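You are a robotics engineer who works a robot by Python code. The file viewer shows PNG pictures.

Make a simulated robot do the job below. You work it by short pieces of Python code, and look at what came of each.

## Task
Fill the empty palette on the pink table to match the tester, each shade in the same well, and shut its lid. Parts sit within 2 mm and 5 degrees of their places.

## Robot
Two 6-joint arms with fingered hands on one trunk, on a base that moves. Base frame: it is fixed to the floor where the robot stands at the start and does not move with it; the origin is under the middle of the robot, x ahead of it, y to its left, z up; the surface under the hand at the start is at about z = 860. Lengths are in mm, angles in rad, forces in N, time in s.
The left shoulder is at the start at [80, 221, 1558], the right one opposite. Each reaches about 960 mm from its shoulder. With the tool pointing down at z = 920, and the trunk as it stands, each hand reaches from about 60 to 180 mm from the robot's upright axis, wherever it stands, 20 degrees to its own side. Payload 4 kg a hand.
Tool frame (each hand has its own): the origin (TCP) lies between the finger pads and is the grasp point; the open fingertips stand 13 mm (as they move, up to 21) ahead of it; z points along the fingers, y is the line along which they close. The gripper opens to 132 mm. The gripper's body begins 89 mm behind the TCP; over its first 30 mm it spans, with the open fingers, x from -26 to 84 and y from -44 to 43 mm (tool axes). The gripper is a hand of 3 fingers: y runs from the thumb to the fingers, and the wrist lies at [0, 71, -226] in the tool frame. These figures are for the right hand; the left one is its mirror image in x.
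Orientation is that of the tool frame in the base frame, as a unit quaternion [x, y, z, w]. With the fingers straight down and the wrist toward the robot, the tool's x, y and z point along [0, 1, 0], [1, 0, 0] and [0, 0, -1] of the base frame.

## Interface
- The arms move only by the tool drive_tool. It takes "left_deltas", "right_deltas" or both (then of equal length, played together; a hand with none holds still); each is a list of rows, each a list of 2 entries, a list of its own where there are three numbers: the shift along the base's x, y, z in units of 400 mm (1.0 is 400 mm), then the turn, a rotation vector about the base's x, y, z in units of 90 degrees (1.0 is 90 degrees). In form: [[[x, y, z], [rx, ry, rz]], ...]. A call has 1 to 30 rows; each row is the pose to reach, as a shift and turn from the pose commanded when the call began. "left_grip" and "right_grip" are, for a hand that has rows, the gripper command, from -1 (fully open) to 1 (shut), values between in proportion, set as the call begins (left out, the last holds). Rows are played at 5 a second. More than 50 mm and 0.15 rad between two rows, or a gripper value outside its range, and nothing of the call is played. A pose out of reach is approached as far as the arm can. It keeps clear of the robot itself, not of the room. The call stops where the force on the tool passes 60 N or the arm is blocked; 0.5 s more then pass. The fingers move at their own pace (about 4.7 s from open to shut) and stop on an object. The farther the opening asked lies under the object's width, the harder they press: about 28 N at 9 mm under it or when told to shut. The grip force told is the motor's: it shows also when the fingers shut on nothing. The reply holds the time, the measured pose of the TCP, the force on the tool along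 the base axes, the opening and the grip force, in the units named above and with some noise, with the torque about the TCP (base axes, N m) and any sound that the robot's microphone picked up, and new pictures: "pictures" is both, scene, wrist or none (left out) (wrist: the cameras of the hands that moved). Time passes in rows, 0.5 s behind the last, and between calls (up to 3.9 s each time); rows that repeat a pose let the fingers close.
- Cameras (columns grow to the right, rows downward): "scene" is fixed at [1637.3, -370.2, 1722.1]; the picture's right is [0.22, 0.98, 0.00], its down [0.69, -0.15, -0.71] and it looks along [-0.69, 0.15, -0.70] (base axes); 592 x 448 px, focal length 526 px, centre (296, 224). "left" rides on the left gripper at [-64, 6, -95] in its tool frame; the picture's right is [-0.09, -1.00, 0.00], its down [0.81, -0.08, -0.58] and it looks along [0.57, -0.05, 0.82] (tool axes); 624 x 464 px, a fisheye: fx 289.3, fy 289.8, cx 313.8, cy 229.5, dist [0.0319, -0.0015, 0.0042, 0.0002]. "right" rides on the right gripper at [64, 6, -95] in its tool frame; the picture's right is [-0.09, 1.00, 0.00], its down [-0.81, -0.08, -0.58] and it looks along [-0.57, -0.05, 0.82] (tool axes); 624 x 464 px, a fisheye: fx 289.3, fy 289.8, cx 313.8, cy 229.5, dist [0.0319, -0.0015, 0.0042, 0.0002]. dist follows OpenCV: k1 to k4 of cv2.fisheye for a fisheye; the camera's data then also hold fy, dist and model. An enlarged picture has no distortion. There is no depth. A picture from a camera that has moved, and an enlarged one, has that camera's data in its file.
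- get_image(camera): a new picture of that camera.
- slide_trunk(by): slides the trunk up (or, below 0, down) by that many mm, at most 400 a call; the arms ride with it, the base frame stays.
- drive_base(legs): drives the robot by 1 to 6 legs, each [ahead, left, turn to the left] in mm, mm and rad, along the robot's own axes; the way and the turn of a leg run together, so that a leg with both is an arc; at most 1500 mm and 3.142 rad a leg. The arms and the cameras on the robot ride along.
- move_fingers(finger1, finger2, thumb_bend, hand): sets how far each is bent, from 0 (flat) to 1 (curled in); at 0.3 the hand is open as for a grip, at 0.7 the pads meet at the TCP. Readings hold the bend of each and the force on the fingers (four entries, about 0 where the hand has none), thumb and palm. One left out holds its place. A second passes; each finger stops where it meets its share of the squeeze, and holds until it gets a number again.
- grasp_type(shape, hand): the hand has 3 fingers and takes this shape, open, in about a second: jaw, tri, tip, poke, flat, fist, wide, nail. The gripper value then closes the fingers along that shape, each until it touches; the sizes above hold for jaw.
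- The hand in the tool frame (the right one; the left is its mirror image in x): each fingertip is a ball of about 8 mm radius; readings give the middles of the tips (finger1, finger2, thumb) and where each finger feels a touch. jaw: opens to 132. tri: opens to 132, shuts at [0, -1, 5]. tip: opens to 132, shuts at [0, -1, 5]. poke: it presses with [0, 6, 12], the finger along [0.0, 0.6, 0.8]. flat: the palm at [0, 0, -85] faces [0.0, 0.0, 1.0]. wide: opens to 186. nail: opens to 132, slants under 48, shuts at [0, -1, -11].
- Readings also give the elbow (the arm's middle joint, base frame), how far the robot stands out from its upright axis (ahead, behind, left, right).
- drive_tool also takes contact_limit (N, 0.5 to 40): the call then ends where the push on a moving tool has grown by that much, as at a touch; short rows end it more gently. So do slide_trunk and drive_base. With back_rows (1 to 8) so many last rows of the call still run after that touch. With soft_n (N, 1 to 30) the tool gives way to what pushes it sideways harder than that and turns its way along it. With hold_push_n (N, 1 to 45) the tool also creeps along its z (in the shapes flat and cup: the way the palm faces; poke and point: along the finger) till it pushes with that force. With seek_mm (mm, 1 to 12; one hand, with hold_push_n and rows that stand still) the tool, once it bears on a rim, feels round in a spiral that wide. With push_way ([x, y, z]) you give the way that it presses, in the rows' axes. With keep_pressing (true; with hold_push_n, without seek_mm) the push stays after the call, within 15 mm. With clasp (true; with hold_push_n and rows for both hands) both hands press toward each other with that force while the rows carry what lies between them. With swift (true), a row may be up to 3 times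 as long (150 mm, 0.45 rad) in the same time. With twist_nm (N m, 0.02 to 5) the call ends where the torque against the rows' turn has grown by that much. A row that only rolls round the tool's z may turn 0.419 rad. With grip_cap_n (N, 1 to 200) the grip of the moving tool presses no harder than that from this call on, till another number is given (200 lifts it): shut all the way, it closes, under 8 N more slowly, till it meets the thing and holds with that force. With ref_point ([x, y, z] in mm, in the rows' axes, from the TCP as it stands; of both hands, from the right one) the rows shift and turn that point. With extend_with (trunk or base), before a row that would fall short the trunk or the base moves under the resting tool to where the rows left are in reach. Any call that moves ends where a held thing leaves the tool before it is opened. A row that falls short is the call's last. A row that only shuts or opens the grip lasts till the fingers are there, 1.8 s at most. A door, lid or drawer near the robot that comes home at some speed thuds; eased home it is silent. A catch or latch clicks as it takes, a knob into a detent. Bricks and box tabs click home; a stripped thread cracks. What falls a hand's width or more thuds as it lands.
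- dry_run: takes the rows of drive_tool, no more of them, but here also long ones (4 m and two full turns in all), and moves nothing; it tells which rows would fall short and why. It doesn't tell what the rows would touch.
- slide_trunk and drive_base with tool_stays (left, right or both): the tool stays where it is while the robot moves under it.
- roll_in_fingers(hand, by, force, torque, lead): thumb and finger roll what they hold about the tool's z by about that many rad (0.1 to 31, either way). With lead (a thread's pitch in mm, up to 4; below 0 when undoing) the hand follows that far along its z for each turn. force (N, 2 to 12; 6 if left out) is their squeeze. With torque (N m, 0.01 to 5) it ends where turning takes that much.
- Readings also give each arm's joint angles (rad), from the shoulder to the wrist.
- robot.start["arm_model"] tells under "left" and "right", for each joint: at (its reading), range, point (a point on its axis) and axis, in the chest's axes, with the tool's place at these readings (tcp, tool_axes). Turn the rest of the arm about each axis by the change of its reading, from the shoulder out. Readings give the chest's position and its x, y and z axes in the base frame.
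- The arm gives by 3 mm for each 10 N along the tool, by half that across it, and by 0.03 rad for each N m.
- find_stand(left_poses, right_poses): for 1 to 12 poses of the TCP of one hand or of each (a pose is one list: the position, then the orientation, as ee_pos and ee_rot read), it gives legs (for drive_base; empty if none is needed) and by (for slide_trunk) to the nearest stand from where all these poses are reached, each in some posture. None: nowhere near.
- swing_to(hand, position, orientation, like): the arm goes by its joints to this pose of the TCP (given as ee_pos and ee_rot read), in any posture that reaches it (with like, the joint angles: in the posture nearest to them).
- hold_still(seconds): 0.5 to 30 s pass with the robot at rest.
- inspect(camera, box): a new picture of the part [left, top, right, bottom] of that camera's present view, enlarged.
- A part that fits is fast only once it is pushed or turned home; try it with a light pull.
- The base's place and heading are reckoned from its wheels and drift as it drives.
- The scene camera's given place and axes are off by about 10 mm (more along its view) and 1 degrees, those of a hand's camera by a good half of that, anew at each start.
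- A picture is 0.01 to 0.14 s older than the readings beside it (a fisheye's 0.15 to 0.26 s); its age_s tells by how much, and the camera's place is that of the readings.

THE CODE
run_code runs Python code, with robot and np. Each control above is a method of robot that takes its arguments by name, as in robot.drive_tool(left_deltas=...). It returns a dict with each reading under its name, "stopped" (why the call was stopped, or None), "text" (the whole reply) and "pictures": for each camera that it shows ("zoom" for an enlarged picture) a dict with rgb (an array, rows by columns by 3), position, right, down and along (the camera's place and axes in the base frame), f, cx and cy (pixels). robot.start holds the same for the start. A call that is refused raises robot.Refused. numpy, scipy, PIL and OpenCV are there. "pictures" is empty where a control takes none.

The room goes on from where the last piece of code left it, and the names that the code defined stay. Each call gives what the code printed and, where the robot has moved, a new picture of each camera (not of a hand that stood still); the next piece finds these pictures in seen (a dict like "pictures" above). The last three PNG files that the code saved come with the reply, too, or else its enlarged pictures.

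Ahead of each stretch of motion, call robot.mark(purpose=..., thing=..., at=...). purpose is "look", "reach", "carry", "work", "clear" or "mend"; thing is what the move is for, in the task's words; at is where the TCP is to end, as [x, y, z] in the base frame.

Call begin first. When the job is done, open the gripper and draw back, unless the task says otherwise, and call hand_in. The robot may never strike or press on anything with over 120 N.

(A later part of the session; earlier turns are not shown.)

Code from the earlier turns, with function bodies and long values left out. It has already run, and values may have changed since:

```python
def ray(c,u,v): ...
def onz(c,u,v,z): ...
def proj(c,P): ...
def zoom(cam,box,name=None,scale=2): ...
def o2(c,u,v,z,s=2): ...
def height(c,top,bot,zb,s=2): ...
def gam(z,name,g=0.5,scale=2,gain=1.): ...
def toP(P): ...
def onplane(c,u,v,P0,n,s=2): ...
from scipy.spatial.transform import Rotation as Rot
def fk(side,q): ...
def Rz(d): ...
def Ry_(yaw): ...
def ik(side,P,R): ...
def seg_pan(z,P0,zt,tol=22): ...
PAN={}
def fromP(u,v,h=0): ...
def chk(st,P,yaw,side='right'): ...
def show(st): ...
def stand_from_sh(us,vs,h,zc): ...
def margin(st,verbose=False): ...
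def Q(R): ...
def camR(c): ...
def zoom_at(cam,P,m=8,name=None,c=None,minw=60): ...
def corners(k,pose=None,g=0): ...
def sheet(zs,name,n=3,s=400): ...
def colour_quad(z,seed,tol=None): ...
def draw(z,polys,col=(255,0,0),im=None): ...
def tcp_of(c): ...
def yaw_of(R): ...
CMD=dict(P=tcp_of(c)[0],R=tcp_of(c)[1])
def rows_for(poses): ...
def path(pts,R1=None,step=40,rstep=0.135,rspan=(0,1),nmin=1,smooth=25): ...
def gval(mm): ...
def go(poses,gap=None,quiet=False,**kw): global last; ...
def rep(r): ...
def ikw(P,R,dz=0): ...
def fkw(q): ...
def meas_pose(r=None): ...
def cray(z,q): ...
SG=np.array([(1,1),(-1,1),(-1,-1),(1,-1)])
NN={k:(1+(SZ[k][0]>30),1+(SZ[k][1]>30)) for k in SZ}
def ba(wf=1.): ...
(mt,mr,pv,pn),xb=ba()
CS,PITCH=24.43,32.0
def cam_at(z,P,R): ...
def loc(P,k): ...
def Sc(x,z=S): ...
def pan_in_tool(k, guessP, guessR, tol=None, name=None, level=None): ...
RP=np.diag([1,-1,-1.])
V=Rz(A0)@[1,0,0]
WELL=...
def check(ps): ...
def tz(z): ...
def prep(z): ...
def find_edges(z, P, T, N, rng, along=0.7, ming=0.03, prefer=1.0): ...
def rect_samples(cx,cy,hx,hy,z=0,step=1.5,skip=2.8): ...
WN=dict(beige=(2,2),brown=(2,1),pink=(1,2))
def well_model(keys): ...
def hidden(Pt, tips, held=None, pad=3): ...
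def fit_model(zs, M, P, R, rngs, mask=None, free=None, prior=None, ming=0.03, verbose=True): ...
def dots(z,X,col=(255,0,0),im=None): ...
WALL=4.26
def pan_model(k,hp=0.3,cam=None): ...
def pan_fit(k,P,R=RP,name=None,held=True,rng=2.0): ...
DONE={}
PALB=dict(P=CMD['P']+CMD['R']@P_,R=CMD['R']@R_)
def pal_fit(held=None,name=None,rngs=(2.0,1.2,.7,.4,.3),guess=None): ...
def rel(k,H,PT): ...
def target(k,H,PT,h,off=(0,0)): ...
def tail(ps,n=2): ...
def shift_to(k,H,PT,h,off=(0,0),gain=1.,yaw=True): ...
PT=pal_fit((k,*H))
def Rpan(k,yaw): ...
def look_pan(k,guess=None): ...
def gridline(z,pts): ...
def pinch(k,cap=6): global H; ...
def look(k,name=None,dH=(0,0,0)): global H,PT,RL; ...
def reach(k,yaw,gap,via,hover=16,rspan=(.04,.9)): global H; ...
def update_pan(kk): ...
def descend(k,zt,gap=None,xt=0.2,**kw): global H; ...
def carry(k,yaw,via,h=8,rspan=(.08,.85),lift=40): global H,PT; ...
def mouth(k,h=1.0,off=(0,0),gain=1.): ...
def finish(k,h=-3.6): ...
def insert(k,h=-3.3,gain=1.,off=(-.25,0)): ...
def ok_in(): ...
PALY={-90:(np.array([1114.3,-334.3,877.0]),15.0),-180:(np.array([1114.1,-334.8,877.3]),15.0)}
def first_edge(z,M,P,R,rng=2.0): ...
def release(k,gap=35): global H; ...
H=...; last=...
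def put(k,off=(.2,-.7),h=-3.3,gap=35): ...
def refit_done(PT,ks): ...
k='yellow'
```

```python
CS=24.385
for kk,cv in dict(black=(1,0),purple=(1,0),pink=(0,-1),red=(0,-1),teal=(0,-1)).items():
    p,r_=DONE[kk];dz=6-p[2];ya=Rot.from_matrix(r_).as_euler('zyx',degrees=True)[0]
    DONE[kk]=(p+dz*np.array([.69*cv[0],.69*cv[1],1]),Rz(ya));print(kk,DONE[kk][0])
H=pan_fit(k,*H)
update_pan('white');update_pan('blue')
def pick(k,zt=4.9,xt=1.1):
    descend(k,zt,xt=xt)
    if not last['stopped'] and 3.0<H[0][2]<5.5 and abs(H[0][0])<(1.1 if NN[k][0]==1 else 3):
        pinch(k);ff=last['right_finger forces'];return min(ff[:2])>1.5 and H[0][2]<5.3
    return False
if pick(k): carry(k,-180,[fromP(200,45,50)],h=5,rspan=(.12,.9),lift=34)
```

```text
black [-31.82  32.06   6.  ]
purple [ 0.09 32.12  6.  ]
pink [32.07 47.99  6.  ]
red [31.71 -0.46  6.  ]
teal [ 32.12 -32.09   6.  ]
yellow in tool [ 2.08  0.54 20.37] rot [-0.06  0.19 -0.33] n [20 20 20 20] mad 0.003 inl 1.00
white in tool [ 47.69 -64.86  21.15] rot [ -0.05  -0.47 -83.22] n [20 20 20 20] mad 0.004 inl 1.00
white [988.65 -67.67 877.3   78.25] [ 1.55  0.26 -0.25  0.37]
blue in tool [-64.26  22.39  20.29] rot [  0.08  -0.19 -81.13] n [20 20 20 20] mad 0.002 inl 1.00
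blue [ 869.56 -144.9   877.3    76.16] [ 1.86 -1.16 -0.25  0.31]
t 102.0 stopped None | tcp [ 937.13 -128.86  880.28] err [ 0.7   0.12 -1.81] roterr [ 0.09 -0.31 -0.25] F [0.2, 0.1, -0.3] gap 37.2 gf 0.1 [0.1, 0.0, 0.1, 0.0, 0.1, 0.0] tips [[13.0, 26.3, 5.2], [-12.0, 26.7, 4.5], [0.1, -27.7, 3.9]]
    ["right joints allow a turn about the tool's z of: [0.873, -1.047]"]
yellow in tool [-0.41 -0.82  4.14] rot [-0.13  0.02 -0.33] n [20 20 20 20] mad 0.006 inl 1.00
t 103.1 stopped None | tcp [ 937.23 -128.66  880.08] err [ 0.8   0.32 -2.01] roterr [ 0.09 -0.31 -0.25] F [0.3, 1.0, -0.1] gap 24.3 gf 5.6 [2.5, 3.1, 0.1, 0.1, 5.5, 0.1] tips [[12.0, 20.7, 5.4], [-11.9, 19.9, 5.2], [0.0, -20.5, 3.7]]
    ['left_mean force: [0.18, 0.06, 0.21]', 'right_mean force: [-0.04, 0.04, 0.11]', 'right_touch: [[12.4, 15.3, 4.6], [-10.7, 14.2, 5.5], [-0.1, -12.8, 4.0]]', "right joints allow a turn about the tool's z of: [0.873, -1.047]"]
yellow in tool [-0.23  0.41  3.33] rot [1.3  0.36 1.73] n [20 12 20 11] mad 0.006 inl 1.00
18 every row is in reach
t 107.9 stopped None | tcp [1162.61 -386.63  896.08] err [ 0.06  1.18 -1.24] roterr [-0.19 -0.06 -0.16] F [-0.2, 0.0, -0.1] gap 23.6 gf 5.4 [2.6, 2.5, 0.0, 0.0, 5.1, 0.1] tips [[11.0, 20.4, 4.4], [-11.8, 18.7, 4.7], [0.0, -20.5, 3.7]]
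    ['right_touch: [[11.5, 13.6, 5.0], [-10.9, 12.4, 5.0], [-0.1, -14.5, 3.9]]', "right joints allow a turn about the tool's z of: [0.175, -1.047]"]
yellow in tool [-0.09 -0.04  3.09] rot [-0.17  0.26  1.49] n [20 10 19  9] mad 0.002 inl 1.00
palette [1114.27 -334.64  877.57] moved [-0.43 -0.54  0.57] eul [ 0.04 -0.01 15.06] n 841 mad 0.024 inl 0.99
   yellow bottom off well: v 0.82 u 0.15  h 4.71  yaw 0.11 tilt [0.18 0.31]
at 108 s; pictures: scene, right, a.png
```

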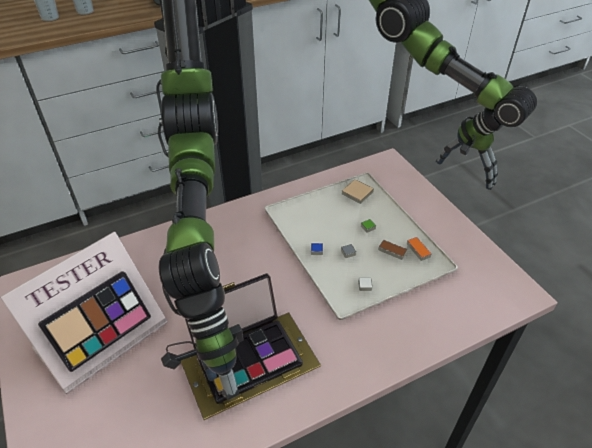

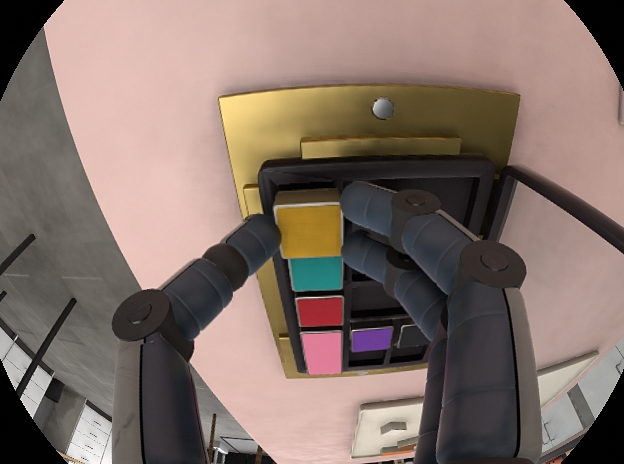

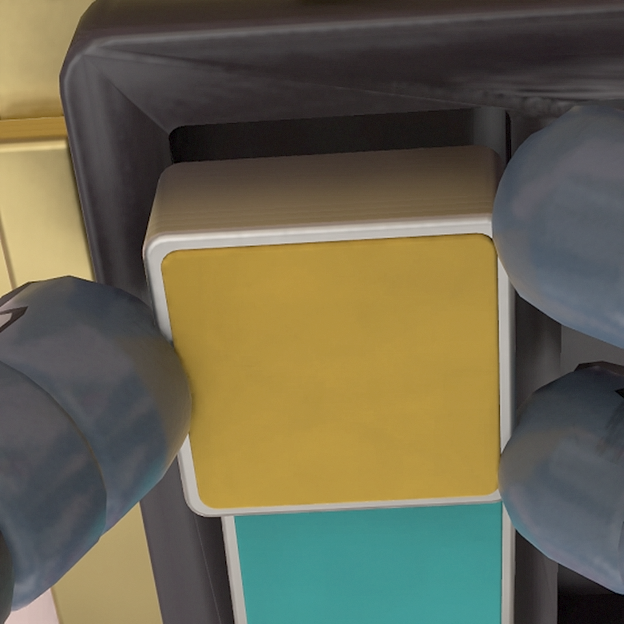

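```python
def ok_in(): return RL[2][2]<-1.1 and np.degrees(np.abs(RL[1][:2,2]).max())<2.5
put(k,off=(.2,0),h=-2.1,gap=36)
```

```text
t 108.8 stopped None | tcp [1162.6  -386.36  892.8 ] err [ 0.6   1.76 -0.81] roterr [-0.09 -0.03 -0.2 ] F [0.0, 0.4, -0.5] gap 23.6 gf 5.9 [2.6, 2.7, 0.0, 0.0, 5.3, 0.1] tips [[11.0, 20.4, 4.4], [-11.8, 18.7, 4.7], [0.0, -20.5, 3.7]]
    ['right_touch: [[12.4, 13.6, 4.9], [-10.9, 12.8, 5.1], [0.1, -13.3, 4.1]]', "right joints allow a turn about the tool's z of: [0.175, -1.047]"]
yellow in tool [-0.09 -0.04  3.08] rot [-0.19  0.26  1.48] n [20 10 19  9] mad 0.002 inl 1.00
palette [1114.71 -334.33  876.93] moved [ 0.44  0.31 -0.64] eul [ 0.05 -0.03 15.06] n 869 mad 0.021 inl 0.99
   yellow bottom off well: v -0.31 u -0.19  h 1.65  yaw 0.11 tilt [0.21 0.32]
t 110.6 stopped None | tcp [1163.39 -386.98  888.62] err [ 1.38  0.95 -1.25] roterr [-0.16 -0.03 -0.19] F [-0.6, -0.4, 0.6] gap 23.5 gf 5.9 [2.7, 2.7, 0.0, 0.1, 6.8, 0.1] tips [[11.0, 20.4, 4.4], [-11.8, 18.7, 4.7], [0.0, -20.5, 3.7]]
    ['right_touch: [[12.0, 14.0, 5.2], [-11.1, 13.2, 5.2], [0.2, -14.7, 6.1]]', "right joints allow a turn about the tool's z of: [0.175, -1.047]"]
yellow in tool [-0.09  0.03  3.07] rot [-0.13  0.26  1.46] n [20 10 19  9] mad 0.002 inl 1.00
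palette [1114.8  -334.69  876.28] moved [ 0.09 -0.36 -0.64] eul [ 0.07 -0.05 15.06] n 892 mad 0.024 inl 0.99
   yellow bottom off well: v -0.30 u 0.35  h -1.43  yaw 0.13 tilt [0.18 0.33]
t 111.8 stopped None | tcp [1163.54 -387.    888.22] err [ 1.53  0.94 -1.65] roterr [-0.17  0.01 -0.2 ] F [0.4, -0.4, 0.6] gap 35.2 gf 0.0 [0.1, 0.0, 0.0, 0.0, 0.1, 0.0] tips [[11.8, 25.4, 5.8], [-12.1, 24.7, 5.5], [0.2, -27.3, 4.2]]
    ['left_mean force: [-0.14, 0.15, -0.13]', 'right_mean force: [0.34, 0.26, 0.3]', "right joints allow a turn about the tool's z of: [0.175, -1.047]"]
yellow in tool [ 0.12 -0.33  7.3 ] rot [0.09 0.18 1.25] n [20 20 20 20] mad 0.002 inl 1.00
palette [1114.59 -334.67  876.57] moved [-0.21  0.02  0.29] eul [ 0.09 -0.03 15.08] n 989 mad 0.025 inl 0.98
   yellow bottom off well: v 0.28 u 0.08  h -5.92  yaw 0.32 tilt [-0.06  0.27]
SEATED yellow
at 112 s; pictures: scene, right, a.png
```

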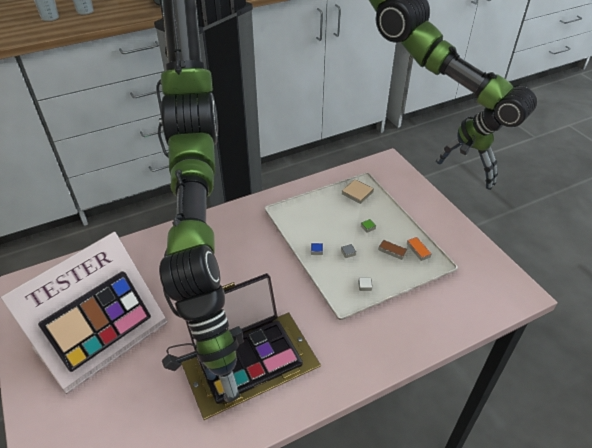

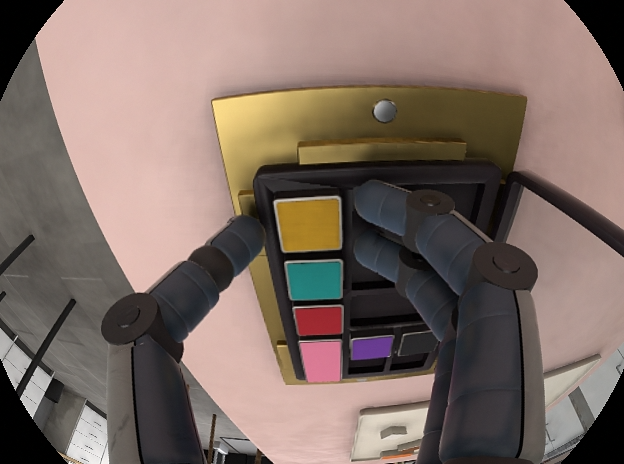

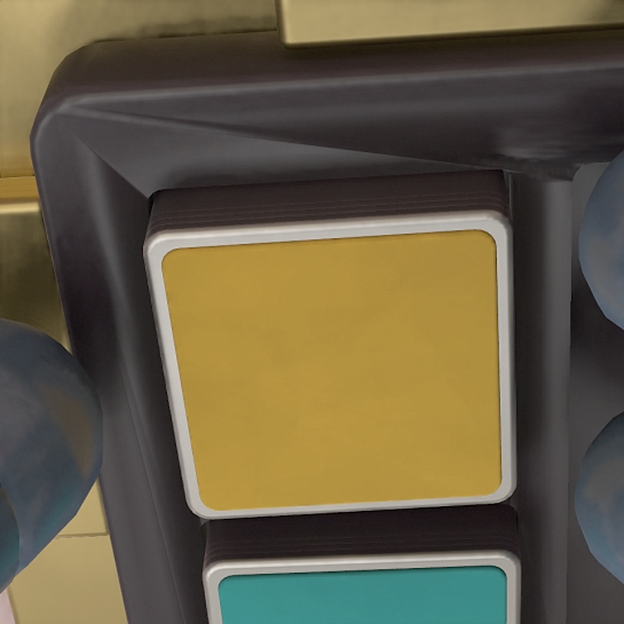

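```python
def flat_done(kk):
    p,r_=DONE[kk];cl=PT[1].T@(mt-PT[0]);DONE[kk]=(cl+(p-cl)*(6-cl[2])/(p[2]-cl[2]),Rz(Rot.from_matrix(r_).as_euler('zyx',degrees=True)[0]))
flat_done('yellow')
k='beige';PAN[k][:2]+=[.8,-.5];reach(k,PAN[k][3]-90,69,[fromP(190,30,46)])
```

```text
25 every row is in reach
t 117.6 stopped None | tcp [698.17   2.72 896.73] err [-0.41  0.25 -0.82] roterr [ 0.13  0.12 -0.19] F [-0.5, 0.0, 0.1] gap 68.5 gf 0.1 [0.1, 0.0, 0.0, 0.0, 0.1, 0.1] tips [[11.8, 42.7, 4.8], [-11.7, 42.2, 5.1], [-0.3, -43.1, 3.9]]
    ['left_mean force: [-0.24, 0.24, -0.33]', 'right_mean force: [-0.11, -0.11, -0.32]', "right joints allow a turn about the tool's z of: [0.873, -0.698]"]
beige in tool [-0.76  0.8  19.93] rot [-0.1   0.08 -0.16] n [52 52 52 52] mad 0.005 inl 1.00
at 118 s; pictures: scene, right, a.png
```

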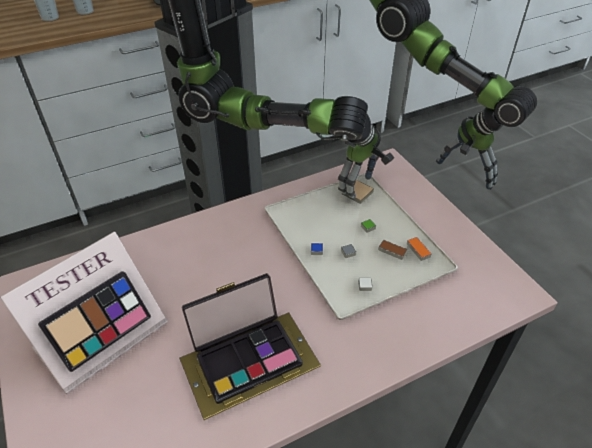

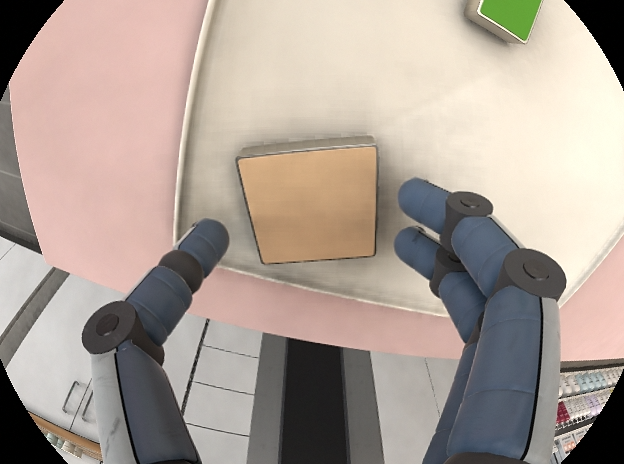

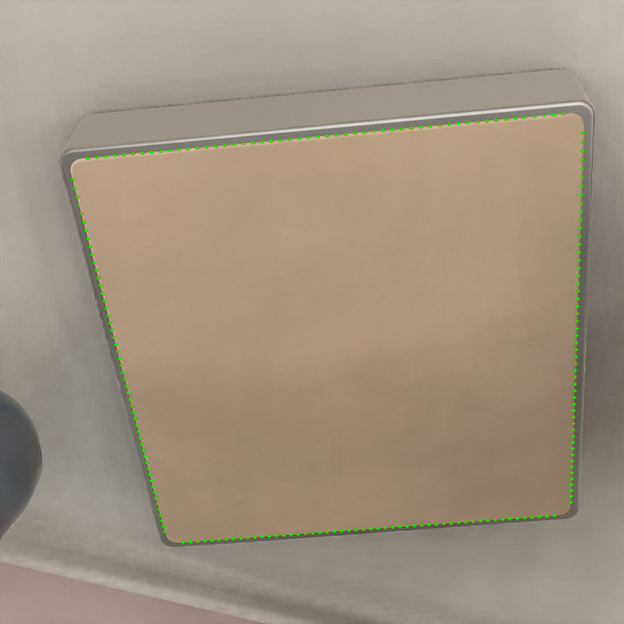

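```python
descend(k,4.9,xt=1.0)
if not last['stopped'] and 3.0<H[0][2]<5.2:
    pinch(k,cap=8)
    if min(last['right_finger forces'][:2])>1.5 and H[0][2]<5: carry(k,-90,[fromP(215,-2,50)],h=7,rspan=(.1,.7),lift=34)
```

```text
t 118.6 stopped None | tcp [698.24   0.49 881.15] err [ 0.41 -0.1  -1.37] roterr [ 0.19  0.07 -0.05] F [0.5, -0.1, -0.8] gap 68.5 gf 0.2 [0.1, 0.0, 0.0, 0.0, 0.0, 0.1] tips [[11.8, 42.7, 4.8], [-11.7, 42.2, 5.1], [-0.3, -43.1, 3.9]]
    ['left_mean force: [-0.23, -0.21, -0.19]', 'right_mean force: [-0.14, 0.17, 0.04]', "right joints allow a turn about the tool's z of: [0.873, -0.873]"]
beige in tool [ 1.89 -1.63  4.89] rot [-0.07  0.08 -0.13] n [52 52 52 52] mad 0.007 inl 1.00
t 120.0 stopped None | tcp [698.34   0.58 881.15] err [ 0.51 -0.   -1.37] roterr [ 0.19  0.07 -0.05] F [-0.5, -0.5, -0.1] gap 55.1 gf 8.0 [3.5, 3.6, 0.0, 0.0, 6.9, 0.1] tips [[12.7, 35.4, 5.0], [-12.8, 36.4, 4.5], [0.3, -36.2, 2.8]]
    ['left_mean force: [-0.05, 0.02, -0.04]', 'right_mean force: [-0.11, 0.14, 0.1]', 'right_touch: [[12.3, 30.1, 5.3], [-11.9, 30.3, 5.7], [-0.1, -28.6, 5.0]]', "right joints allow a turn about the tool's z of: [0.873, -0.873]"]
beige in tool [1.18 0.2  4.57] rot [-0.08 -0.03 -0.22] n [52 42 52 26] mad 0.006 inl 1.00
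24 every row is in reach
t 125.7 stopped None | tcp [1110.96 -384.72  899.72] err [ 0.34 -0.31 -0.65] roterr [ 0.25  0.24 -0.11] F [0.0, 0.4, 0.3] gap 54.5 gf 7.6 [3.6, 3.5, 0.1, 0.0, 6.9, 0.0] tips [[12.7, 35.4, 5.0], [-12.8, 36.4, 4.5], [-0.4, -35.8, 4.3]]
    ['left_mean force: [-0.21, 0.03, -0.01]', 'right_mean force: [0.05, -0.1, -0.26]', 'right_touch: [[12.1, 30.3, 4.6], [-12.2, 29.5, 5.4], [-0.6, -29.0, 5.5]]', "right joints allow a turn about the tool's z of: [1.745, -0.349]"]
beige in tool [1.11 0.25 4.74] rot [-0.27 -0.07 -0.21] n [52 40 52 26] mad 0.008 inl 0.99
palette [1114.16 -333.41  877.19] moved [-0.74  0.39  0.39] eul [-0.23 -0.2  15.02] n 1004 mad 0.030 inl 0.87
   beige bottom off well: v 0.49 u -0.67  h 6.30  yaw -0.08 tilt [0.28 0.03]
at 126 s; pictures: scene, right, a.png
```

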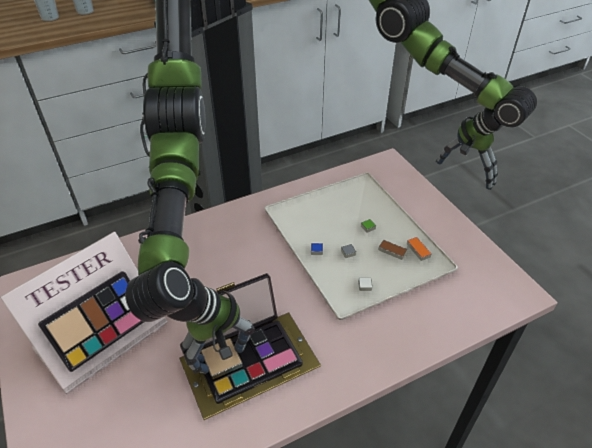

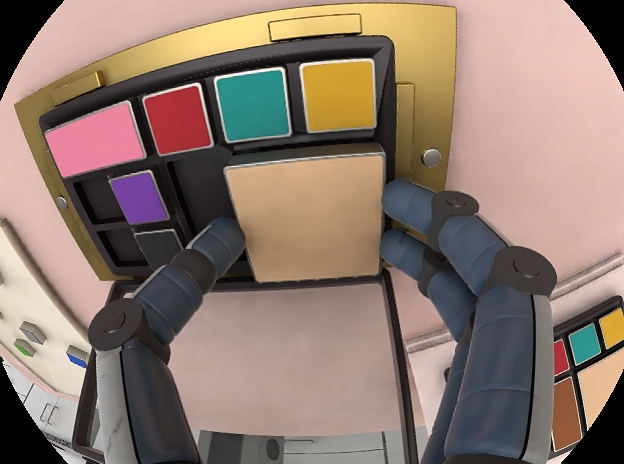

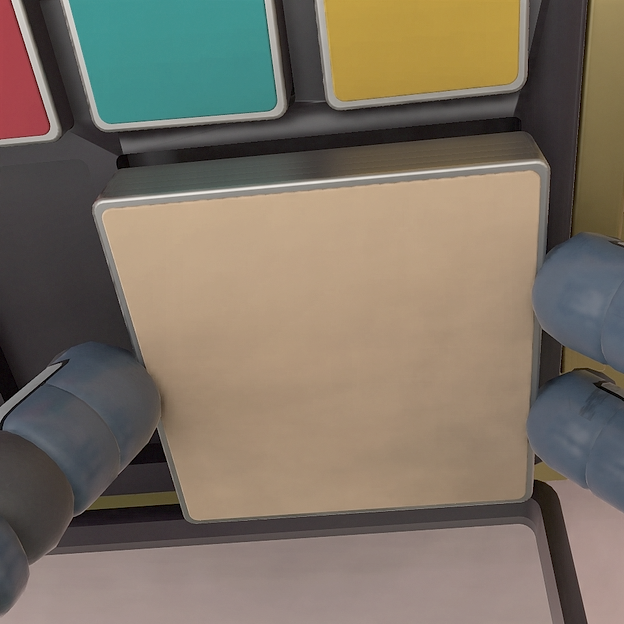

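```python
put(k,off=(.3,-.6),h=-3.0,gap=35)
PTb=PT;o_=refit_done(PT,['yellow','teal','red','purple'])
```

```text
t 126.7 stopped None | tcp [1112.12 -385.73  894.13] err [ 1.68 -1.32 -0.94] roterr [ 0.33  0.26 -0.16] F [-0.2, 0.4, -0.2] gap 54.5 gf 8.0 [3.5, 3.5, 0.0, 0.0, 7.0, 0.1] tips [[12.7, 35.4, 5.0], [-12.8, 36.4, 4.5], [-0.4, -35.8, 4.3]]
    ['right_touch: [[11.9, 29.9, 5.0], [-11.6, 29.9, 4.8], [0.1, -29.1, 6.7]]', "right joints allow a turn about the tool's z of: [1.745, -0.349]"]
beige in tool [1.1  0.25 4.74] rot [-0.26 -0.06 -0.21] n [52 40 52 26] mad 0.008 inl 1.00
palette [1114.18 -333.45  876.13] moved [ 0.02 -0.03 -1.06] eul [-0.24 -0.22 15.01] n 1018 mad 0.030 inl 0.85
   beige bottom off well: v 0.30 u -0.57  h 2.06  yaw -0.07 tilt [0.28 0.02]
t 128.4 stopped None | tcp [1111.68 -383.3   888.7 ] err [ 1.85  0.74 -1.31] roterr [ 0.29  0.23 -0.07] F [0.6, 0.2, 1.1] gap 54.5 gf 8.1 [3.7, 4.7, 0.0, 0.0, 7.0, 0.0] tips [[12.7, 35.4, 5.0], [-12.8, 36.4, 4.5], [-0.4, -35.8, 4.3]]
    ['right_touch: [[12.7, 30.4, 4.6], [-10.7, 31.3, 7.0], [-0.3, -29.5, 5.8]]', "right joints allow a turn about the tool's z of: [1.745, -0.349]"]
beige in tool [1.09 0.27 4.73] rot [-0.27 -0.22 -0.22] n [52 40 52 25] mad 0.007 inl 1.00
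palette [1114.11 -333.88  876.53] moved [-0.06 -0.44  0.4 ] eul [-0.22 -0.21 15.02] n 1022 mad 0.028 inl 0.86
   beige bottom off well: v -0.10 u 0.35  h -3.38  yaw -0.06 tilt [0.43 0.05]
t 129.6 stopped None | tcp [1111.45 -383.13  888.62] err [ 1.62  0.91 -1.39] roterr [ 0.33  0.25 -0.08] F [-0.9, -0.3, 0.1] gap 66.3 gf 0.0 [0.1, 0.0, 0.0, 0.1, 0.0, 0.0] tips [[12.4, 41.0, 5.3], [-12.1, 41.9, 5.0], [-0.1, -41.6, 3.8]]
    ['left_mean force: [0.2, 0.15, 0.11]', 'right_mean force: [-0.03, 0.05, 0.42]', "right joints allow a turn about the tool's z of: [1.745, -0.349]"]
beige in tool [1.1  0.62 7.13] rot [-0.17  0.33 -0.26] n [52 52 52 52] mad 0.006 inl 1.00
palette [1114.4  -334.15  877.  ] moved [ 0.29 -0.27  0.47] eul [-0.21 -0.23 15.  ] n 989 mad 0.027 inl 0.86
   beige bottom off well: v -0.18 u 0.37  h -6.23  yaw -0.01 tilt [-0.1  -0.04]
SEATED beige
yellow in tool [49.67 16.51  6.57] rot [-0.12  0.58 89.42] n [20 20 20 20] mad 0.001 inl 1.00
    was [0.28 0.19 6.  ] now [0.29 0.23 6.07] at z=6: [0.28 0.23 6.  ] z=5.7: [0.22 0.2  5.7 ]
teal in tool [ 49.36 -15.23   6.66] rot [-0.22  0.52 90.68] n [20 20 20 20] mad 0.001 inl 1.00
    was [ 0.12 -0.09  6.  ] now [ 0.13 -0.03  6.11] at z=6: [ 0.11 -0.    6.  ] z=5.7: [0.06 0.07 5.7 ]
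red in tool [ 48.82 -46.8    6.84] rot [-0.12  0.51 89.84] n [20 20 20 20] mad 0.001 inl 1.00
    was [-0.29 -0.46  6.  ] now [-0.26 -0.45  6.05] at z=6: [-0.27 -0.43  6.  ] z=5.7: [-0.32 -0.26  5.7 ]
purple in tool [ 17.02 -78.98   7.01] rot [-0.34  0.24 -1.58] n [20 20 20 20] mad 0.001 inl 1.00
    was [0.09 0.12 6.  ] now [ 0.09 -0.13  6.12] at z=6: [ 0.03 -0.02  6.  ] z=5.7: [-0.12  0.25  5.7 ]
at 130 s; pictures: scene, right, a.png
```

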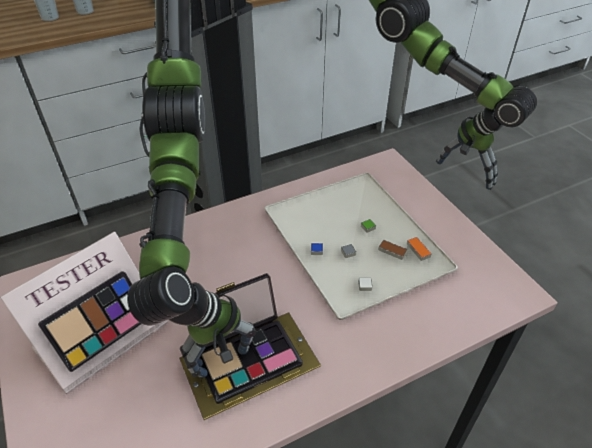

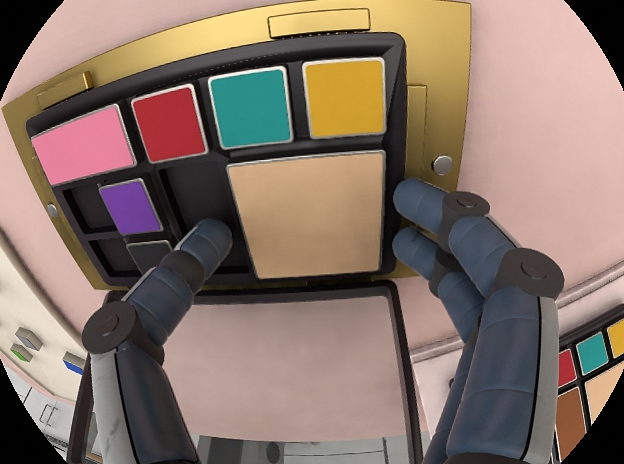

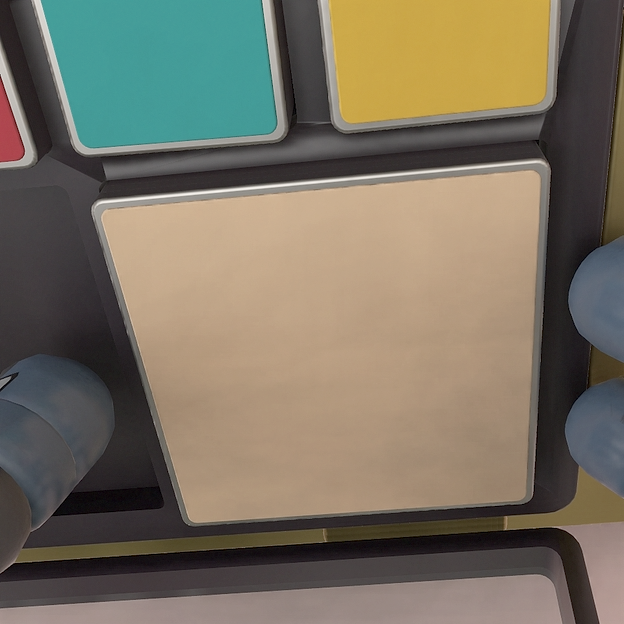

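```python
flat_done('beige')
def reach(k,yaw,gap,via,hover=16,rspan=(.04,.9),xt=0):
    global H
    Pt=PAN[k][:3]+[0,0,4+hover]-Ry_(yaw)@[xt,0,0]
    ps=tail(path([CMD['P']+[0,0,38]]+via+[Pt+[0,0,16],Pt],Ry_(yaw),step=44,rspan=rspan,smooth=45),3)
    assert check(ps)
    robot.mark(purpose='reach',thing=k+' pan',at=(Pt-[0,0,hover]).tolist())
    if gap<last['right_finger_gap']-4:
        j=next(i for i,(P,R) in enumerate(ps) if P[2]-CMD['P'][2]>16)+1
        go(ps[:j],quiet=True);ps=tail(path([CMD['P']+[0,0,14]]+via+[Pt+[0,0,16],Pt],Ry_(yaw),step=44,rspan=rspan,smooth=45),3)
    r=go(ps,gap=gap)
    H=look_pan(k)
k='blue';reach(k,PAN[k][3]-180,37,[fromP(225,-8,48)],rspan=(.4,.92))
print(pick(k,zt=5.4,xt=1.3))
```

```text
17 every row is in reach
t 134.6 stopped None | tcp [ 870.33 -145.49  895.15] err [ 0.77 -0.58 -2.15] roterr [ 0.04 -0.16 -0.23] F [-0.6, -0.4, 0.8] gap 38.2 gf 0.1 [0.1, 0.0, 0.1, 0.1, 0.0, 0.0] tips [[11.9, 27.0, 5.0], [-12.0, 26.3, 4.4], [0.0, -27.4, 4.3]]
    ["right joints allow a turn about the tool's z of: [0.524, -1.047]"]
blue in tool [-0.1  -0.04 19.05] rot [-0.07  0.13  0.07] n [20 20 20 20] mad 0.001 inl 1.00
t 135.6 stopped None | tcp [ 867.13 -143.99  881.19] err [-1.04  0.73 -2.46] roterr [ 0.06 -0.22 -0.2 ] F [0.0, -0.2, 0.3] gap 38.2 gf 0.1 [0.0, 0.0, 0.0, 0.0, 0.1, 0.0] tips [[11.9, 27.0, 5.0], [-12.0, 26.3, 4.4], [0.0, -27.4, 4.3]]
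    ["right joints allow a turn about the tool's z of: [0.524, -1.222]"]
blue in tool [0.59 0.04 5.41] rot [-0.07  0.07  0.08] n [20 20 20 20] mad 0.001 inl 1.00
t 137.0 stopped None | tcp [ 867.56 -144.41  881.49] err [-0.61  0.31 -2.16] roterr [ 0.1  -0.24 -0.2 ] F [0.0, -0.1, 2.0] gap 23.5 gf 6.1 [2.3, 2.3, 0.0, 0.0, 5.0, 0.0] tips [[12.0, 17.9, 5.1], [-12.2, 17.1, 5.1], [-0.4, -21.0, 4.5]]
    ['left_mean force: [0.01, -0.07, 0.01]', 'right_mean force: [0.2, -0.05, 0.8]', 'right_touch: [[11.9, 12.3, 6.6], [-12.2, 11.5, 7.0], [0.6, -15.0, 7.0]]', "right joints allow a turn about the tool's z of: [0.524, -1.222]"]
blue in tool [ 0.79 -1.38  5.32] rot [-0.53  0.06 -0.31] n [20  8 19  8] mad 0.001 inl 1.00
False
at 137 s; pictures: scene, right, a.png
```

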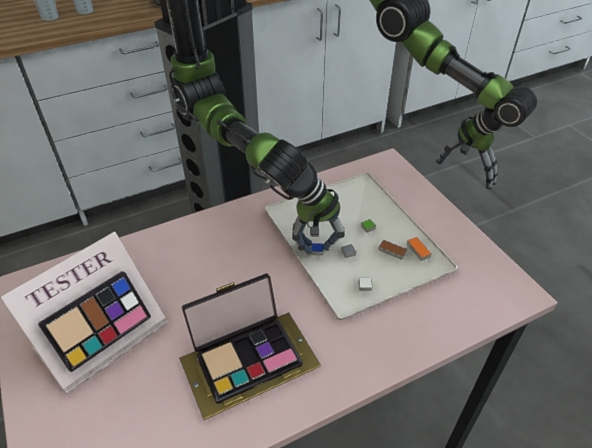

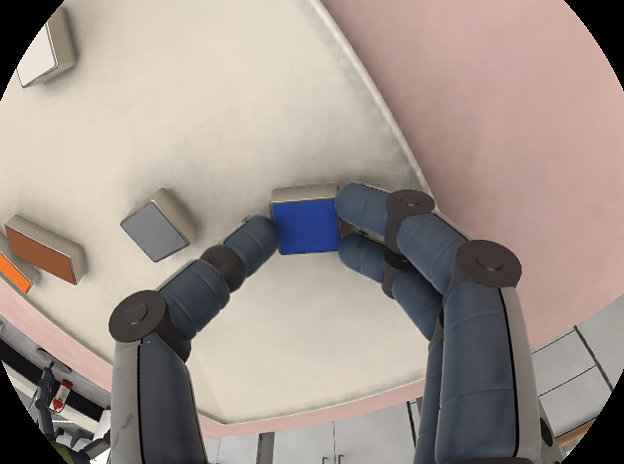

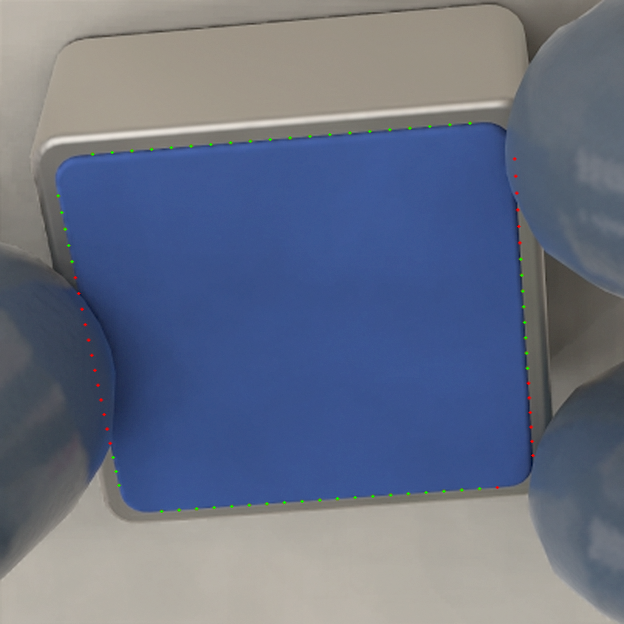

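```python
robot.mark(purpose='carry',thing='blue pan',at=fromP(64,-32,16).tolist())
r=go(tail(path([CMD['P']+[0,0,3.5]],step=3),1));H=pan_fit(k,*H,name='a')
```

```text
t 137.9 stopped None | tcp [ 868.82 -144.75  887.33] err [ 0.65 -0.02  0.18] roterr [ 0.12 -0.11 -0.14] F [-0.8, -0.3, 2.7] gap 21.0 gf 6.1 [1.5, 1.9, 0.1, 0.1, 3.1, 0.0] tips [[12.5, 15.2, 4.2], [-12.3, 14.4, 3.6], [-0.8, -17.1, 2.0]]
    ['right_touch: [[11.5, 7.7, 5.6], [-12.7, 9.4, 6.8], [2.6, -16.6, 11.4]]', "right joints allow a turn about the tool's z of: [0.524, -1.222]"]
blue in tool [ 0.6  -4.59  7.05] rot [-11.74   0.24  -1.01] n [20  5 15 12] mad 0.002 inl 1.00
at 138 s; pictures: scene, right, a.png
```

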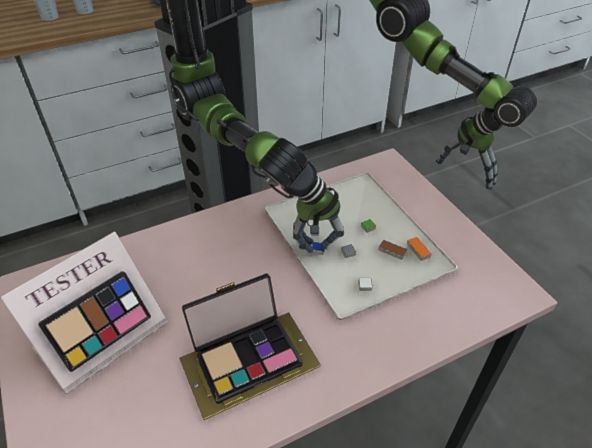

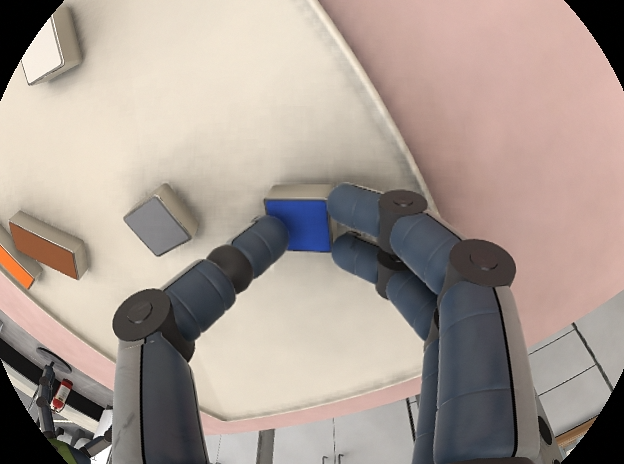

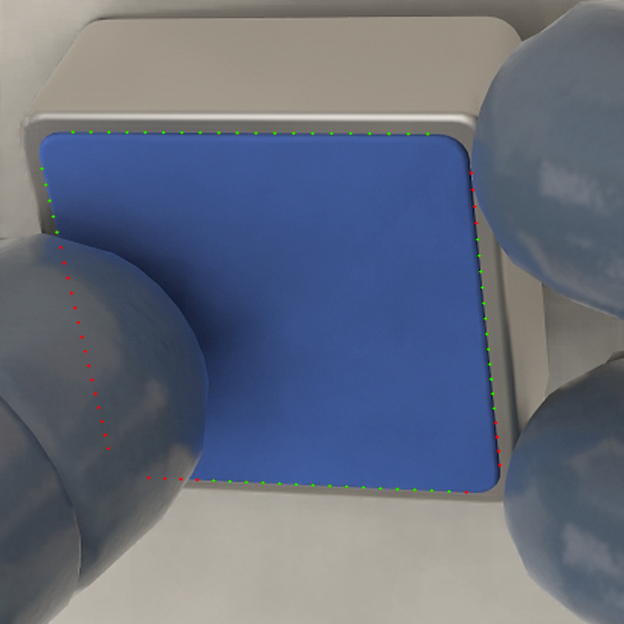

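```python
robot.mark(purpose='mend',thing='blue pan',at=(CMD['P']+[0,0,4]).tolist())
P0=CMD['P'].copy();R_0=CMD['R']
r=go([(P0+R_0@np.array(d),R_0) for d in [(0,0,-1.5),(0,-.3,-3.2),(0,-1.5,-4),(0,-2.6,-4),(0,-2.97,-4),(0,-3,-4)]],gap=38)
zoom('right',[235,165,385,295],'b',1)
H=pan_fit(k,[.6,0,12.5],RP,name='a',rng=3)
```

```text
t 139.4 stopped None | tcp [ 869.12 -140.97  888.82] err [ 0.23  0.84 -2.33] roterr [-0.02 -0.16 -0.15] F [0.1, 0.2, 0.2] gap 38.2 gf 0.1 [0.1, 0.0, 0.0, 0.0, 0.0, 0.1] tips [[12.3, 27.6, 5.3], [-11.3, 26.6, 5.2], [0.1, -28.5, 3.8]]
    ["right joints allow a turn about the tool's z of: [0.524, -1.047]"]
blue in tool [ 0.31 -1.44 12.58] rot [-0.04  0.1  -0.3 ] n [20 20 20 20] mad 0.001 inl 1.00
at 139 s; pictures: scene, right, b.png, a.png
```

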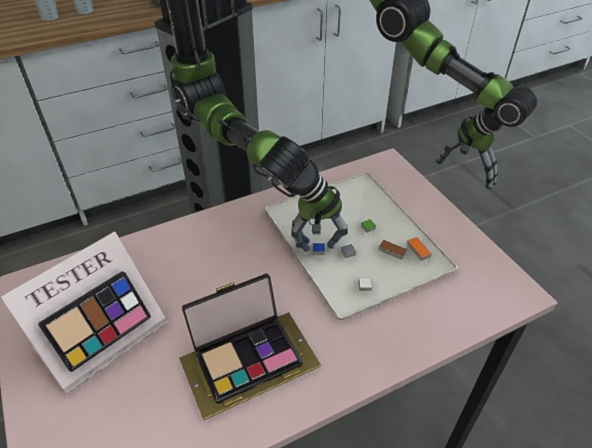

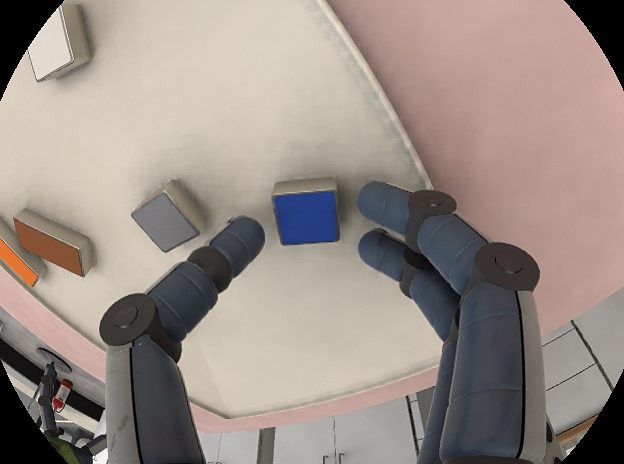

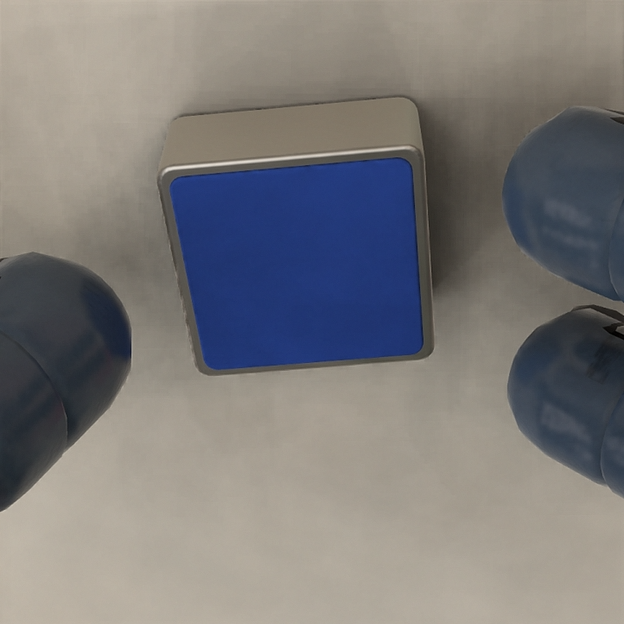

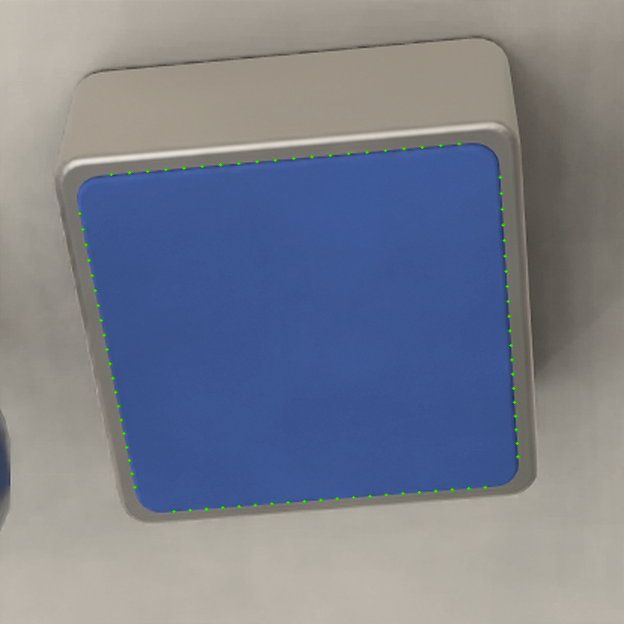

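```python
robot.mark(purpose='mend',thing='blue pan',at=(CMD['P']-[0,0,8.5]).tolist())
descend(k,3.9,xt=.2)
if 3.0<H[0][2]<4.65 and abs(H[0][0])<1.0: pinch(k)
```

```text
t 140.4 stopped None | tcp [ 868.63 -138.32  881.53] err [-0.66  2.31 -0.94] roterr [ 0.14 -0.12 -0.13] F [-0.3, -0.1, 0.6] gap 38.3 gf 0.0 [0.0, 0.1, 0.0, 0.0, 0.0, 0.0] tips [[12.3, 27.6, 5.3], [-11.3, 26.6, 5.2], [0.1, -28.5, 3.8]]
    ["right joints allow a turn about the tool's z of: [0.524, -1.222]"]
blue in tool [0.31 0.37 4.16] rot [-0.06  0.08 -0.31] n [20 20 20 20] mad 0.001 inl 1.00
t 141.6 stopped None | tcp [ 868.62 -138.41  881.44] err [-0.67  2.23 -1.03] roterr [ 0.15 -0.11 -0.14] F [0.2, 0.0, 0.0] gap 25.3 gf 5.8 [2.4, 2.6, 0.0, 0.0, 4.9, 0.0] tips [[12.8, 17.9, 3.8], [-11.7, 18.6, 5.1], [0.0, -21.7, 3.7]]
    ['left_mean force: [0.09, 0.0, 0.03]', 'right_mean force: [0.07, 0.01, 0.03]', 'right_touch: [[10.8, 12.3, 4.8], [-12.4, 12.7, 4.5], [-0.5, -15.3, 4.7]]', "right joints allow a turn about the tool's z of: [0.524, -1.222]"]
blue in tool [ 0.22 -1.37  3.74] rot [-0.92  0.38 -0.58] n [20 10 20 10] mad 0.001 inl 1.00
at 142 s; pictures: scene, right, a.png
```

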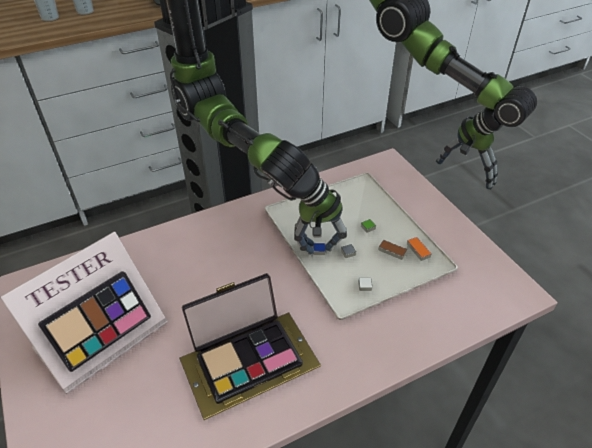

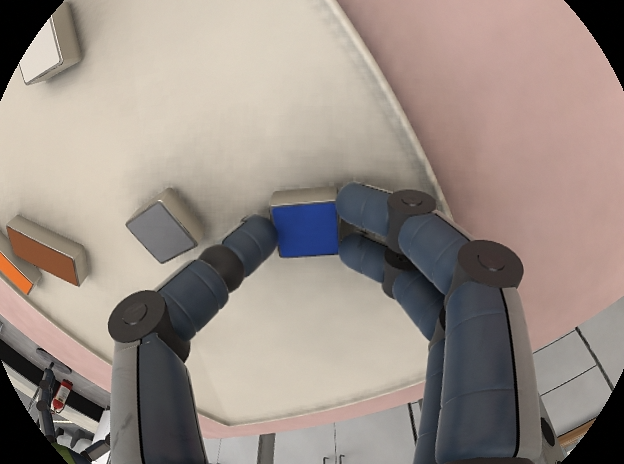

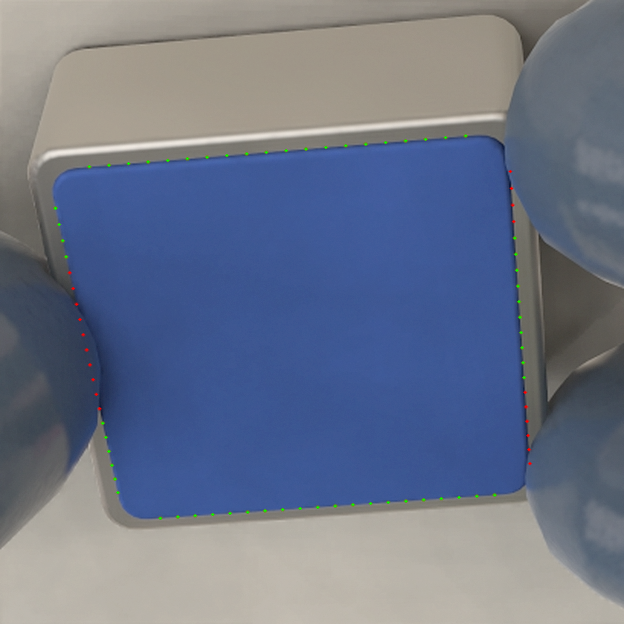

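```python
PW=26.8
def edges(k):
    p,r_=RL[:2];n=WN.get(k,(1,1));hw=(np.array(n)*PITCH-WALL)/2;w=(PW+(np.array(NN[k])-1)*PITCH)/2
    B=p+np.c_[SG*w,np.full(4,-12.)]@r_.T-[WELL[k][1],WELL[k][0],0];out={}
    for b in B: out[('F' if b[0]>0 else 'B')+('L' if b[1]>0 else 'R')]=np.array([hw[0]-abs(b[0]),hw[1]-abs(b[1]),b[2]])
    print('   corner gaps (v,u,h):',{a:out[a] for a in sorted(out)})
    print('   tip bottoms',[PT[1].T@(np.array(t)-PT[0])-[0,0,9] for t in last['right_fingertips']])
    return out
def carry_tilt(k,Rtilt,via,bottom,rspan=(.1,.85),lift=34):
    yaw=-90;PALB.update(P=PALY[yaw][0].copy(),R=Rz(PALY[yaw][1]));Rb=PALB['R']
    ya=np.degrees(Rot.from_matrix(H[1]@RP.T).as_rotvec()[2])
    Rt=Rb@Rtilt@Rb.T@Ry_(PALY[yaw][1]+yaw+ya);Pt=PALB['P']+Rb@(np.array([WELL[k][1],WELL[k][0],0])+bottom)-Rt@(H[0]+[0,0,12])
    ps=tail(path([CMD['P']+[0,0,lift]]+via+[np.r_[Pt[:2],926]+V*4,Pt],Rt,step=40,rspan=rspan,smooth=50),3)
    assert check(ps)
    robot.mark(purpose='carry',thing=k+' pan',at=(Pt-[0,0,5]).tolist())
    go(ps);look(k);return edges(k)
PALY[-90]=(np.array([1114.4,-333.8,877.0]),15.02)
robot.mark(purpose='carry',thing='blue pan',at=fromP(64,-32,16).tolist())
H0=H;r=go(tail(path([CMD['P']+[0,0,3.5]],step=3),1));H=pan_fit(k,*H,name='a')
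RTL=Rot.from_euler('x',-8,degrees=True).as_matrix()
if H[0][2]-H0[0][2]<.4 and Rot.from_matrix(H[1]@RP.T).magnitude()<.04:
    E=carry_tilt(k,RTL,[fromP(205,-22,48)],np.array([0,-.3,6.]),lift=30)
```

```text
t 142.6 stopped None | tcp [ 869.26 -140.31  884.95] err [-0.03  0.33 -1.02] roterr [ 0.15 -0.2  -0.13] F [0.6, 0.4, -0.4] gap 24.4 gf 6.5 [2.5, 2.6, 0.1, 0.0, 4.9, 0.1] tips [[12.8, 17.9, 3.8], [-11.7, 18.6, 5.1], [0.0, -21.7, 3.7]]
    ['right_touch: [[11.0, 11.8, 5.1], [-12.0, 12.2, 4.6], [-0.3, -15.0, 4.8]]', "right joints allow a turn about the tool's z of: [0.524, -1.222]"]
blue in tool [ 0.17 -1.32  4.  ] rot [ 0.17  0.1  -0.64] n [20 10 20  9] mad 0.001 inl 1.00
14 every row is in reach
t 146.1 stopped None | tcp [1067.15 -279.16  897.92] err [ 0.58  0.56 -1.11] roterr [ 0.12  0.17 -0.28] F [-0.1, 0.4, 0.2] gap 24.4 gf 5.8 [2.4, 2.7, 0.0, 0.0, 5.0, 0.0] tips [[12.8, 17.9, 3.8], [-11.7, 18.6, 5.1], [0.0, -21.7, 3.7]]
    ['left_mean force: [-0.16, -0.14, 0.11]', 'right_mean force: [0.0, -0.03, -0.08]', 'right_touch: [[11.3, 11.7, 4.1], [-11.9, 12.4, 4.5], [-0.1, -14.8, 4.7]]', "right joints allow a turn about the tool's z of: [1.396, -0.698]"]
blue in tool [ 0.16 -1.33  4.  ] rot [ 0.28  0.1  -0.61] n [20 10 20  9] mad 0.001 inl 1.00
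palette [1115.1  -333.49  878.02] moved [0.7  0.31 1.02] eul [-0.21  0.05 15.05] n 1164 mad 0.037 inl 0.94
   blue bottom off well: v -0.71 u -0.35  h 5.17  yaw -0.08 tilt [-0.15  7.49]
   corner gaps (v,u,h): {'BL': array([-0.22,  0.92,  3.38]), 'BR': array([-0.26,  0.25,  6.88]), 'FL': array([1.16, 0.95, 3.45]), 'FR': array([1.2 , 0.22, 6.96])}
   tip bottoms [array([-20.33,  46.05,  10.91]), array([-44.83,  45.46,   9.66]), array([-32.66,  85.44,   5.61])]
at 146 s; pictures: scene, right, a.png
```

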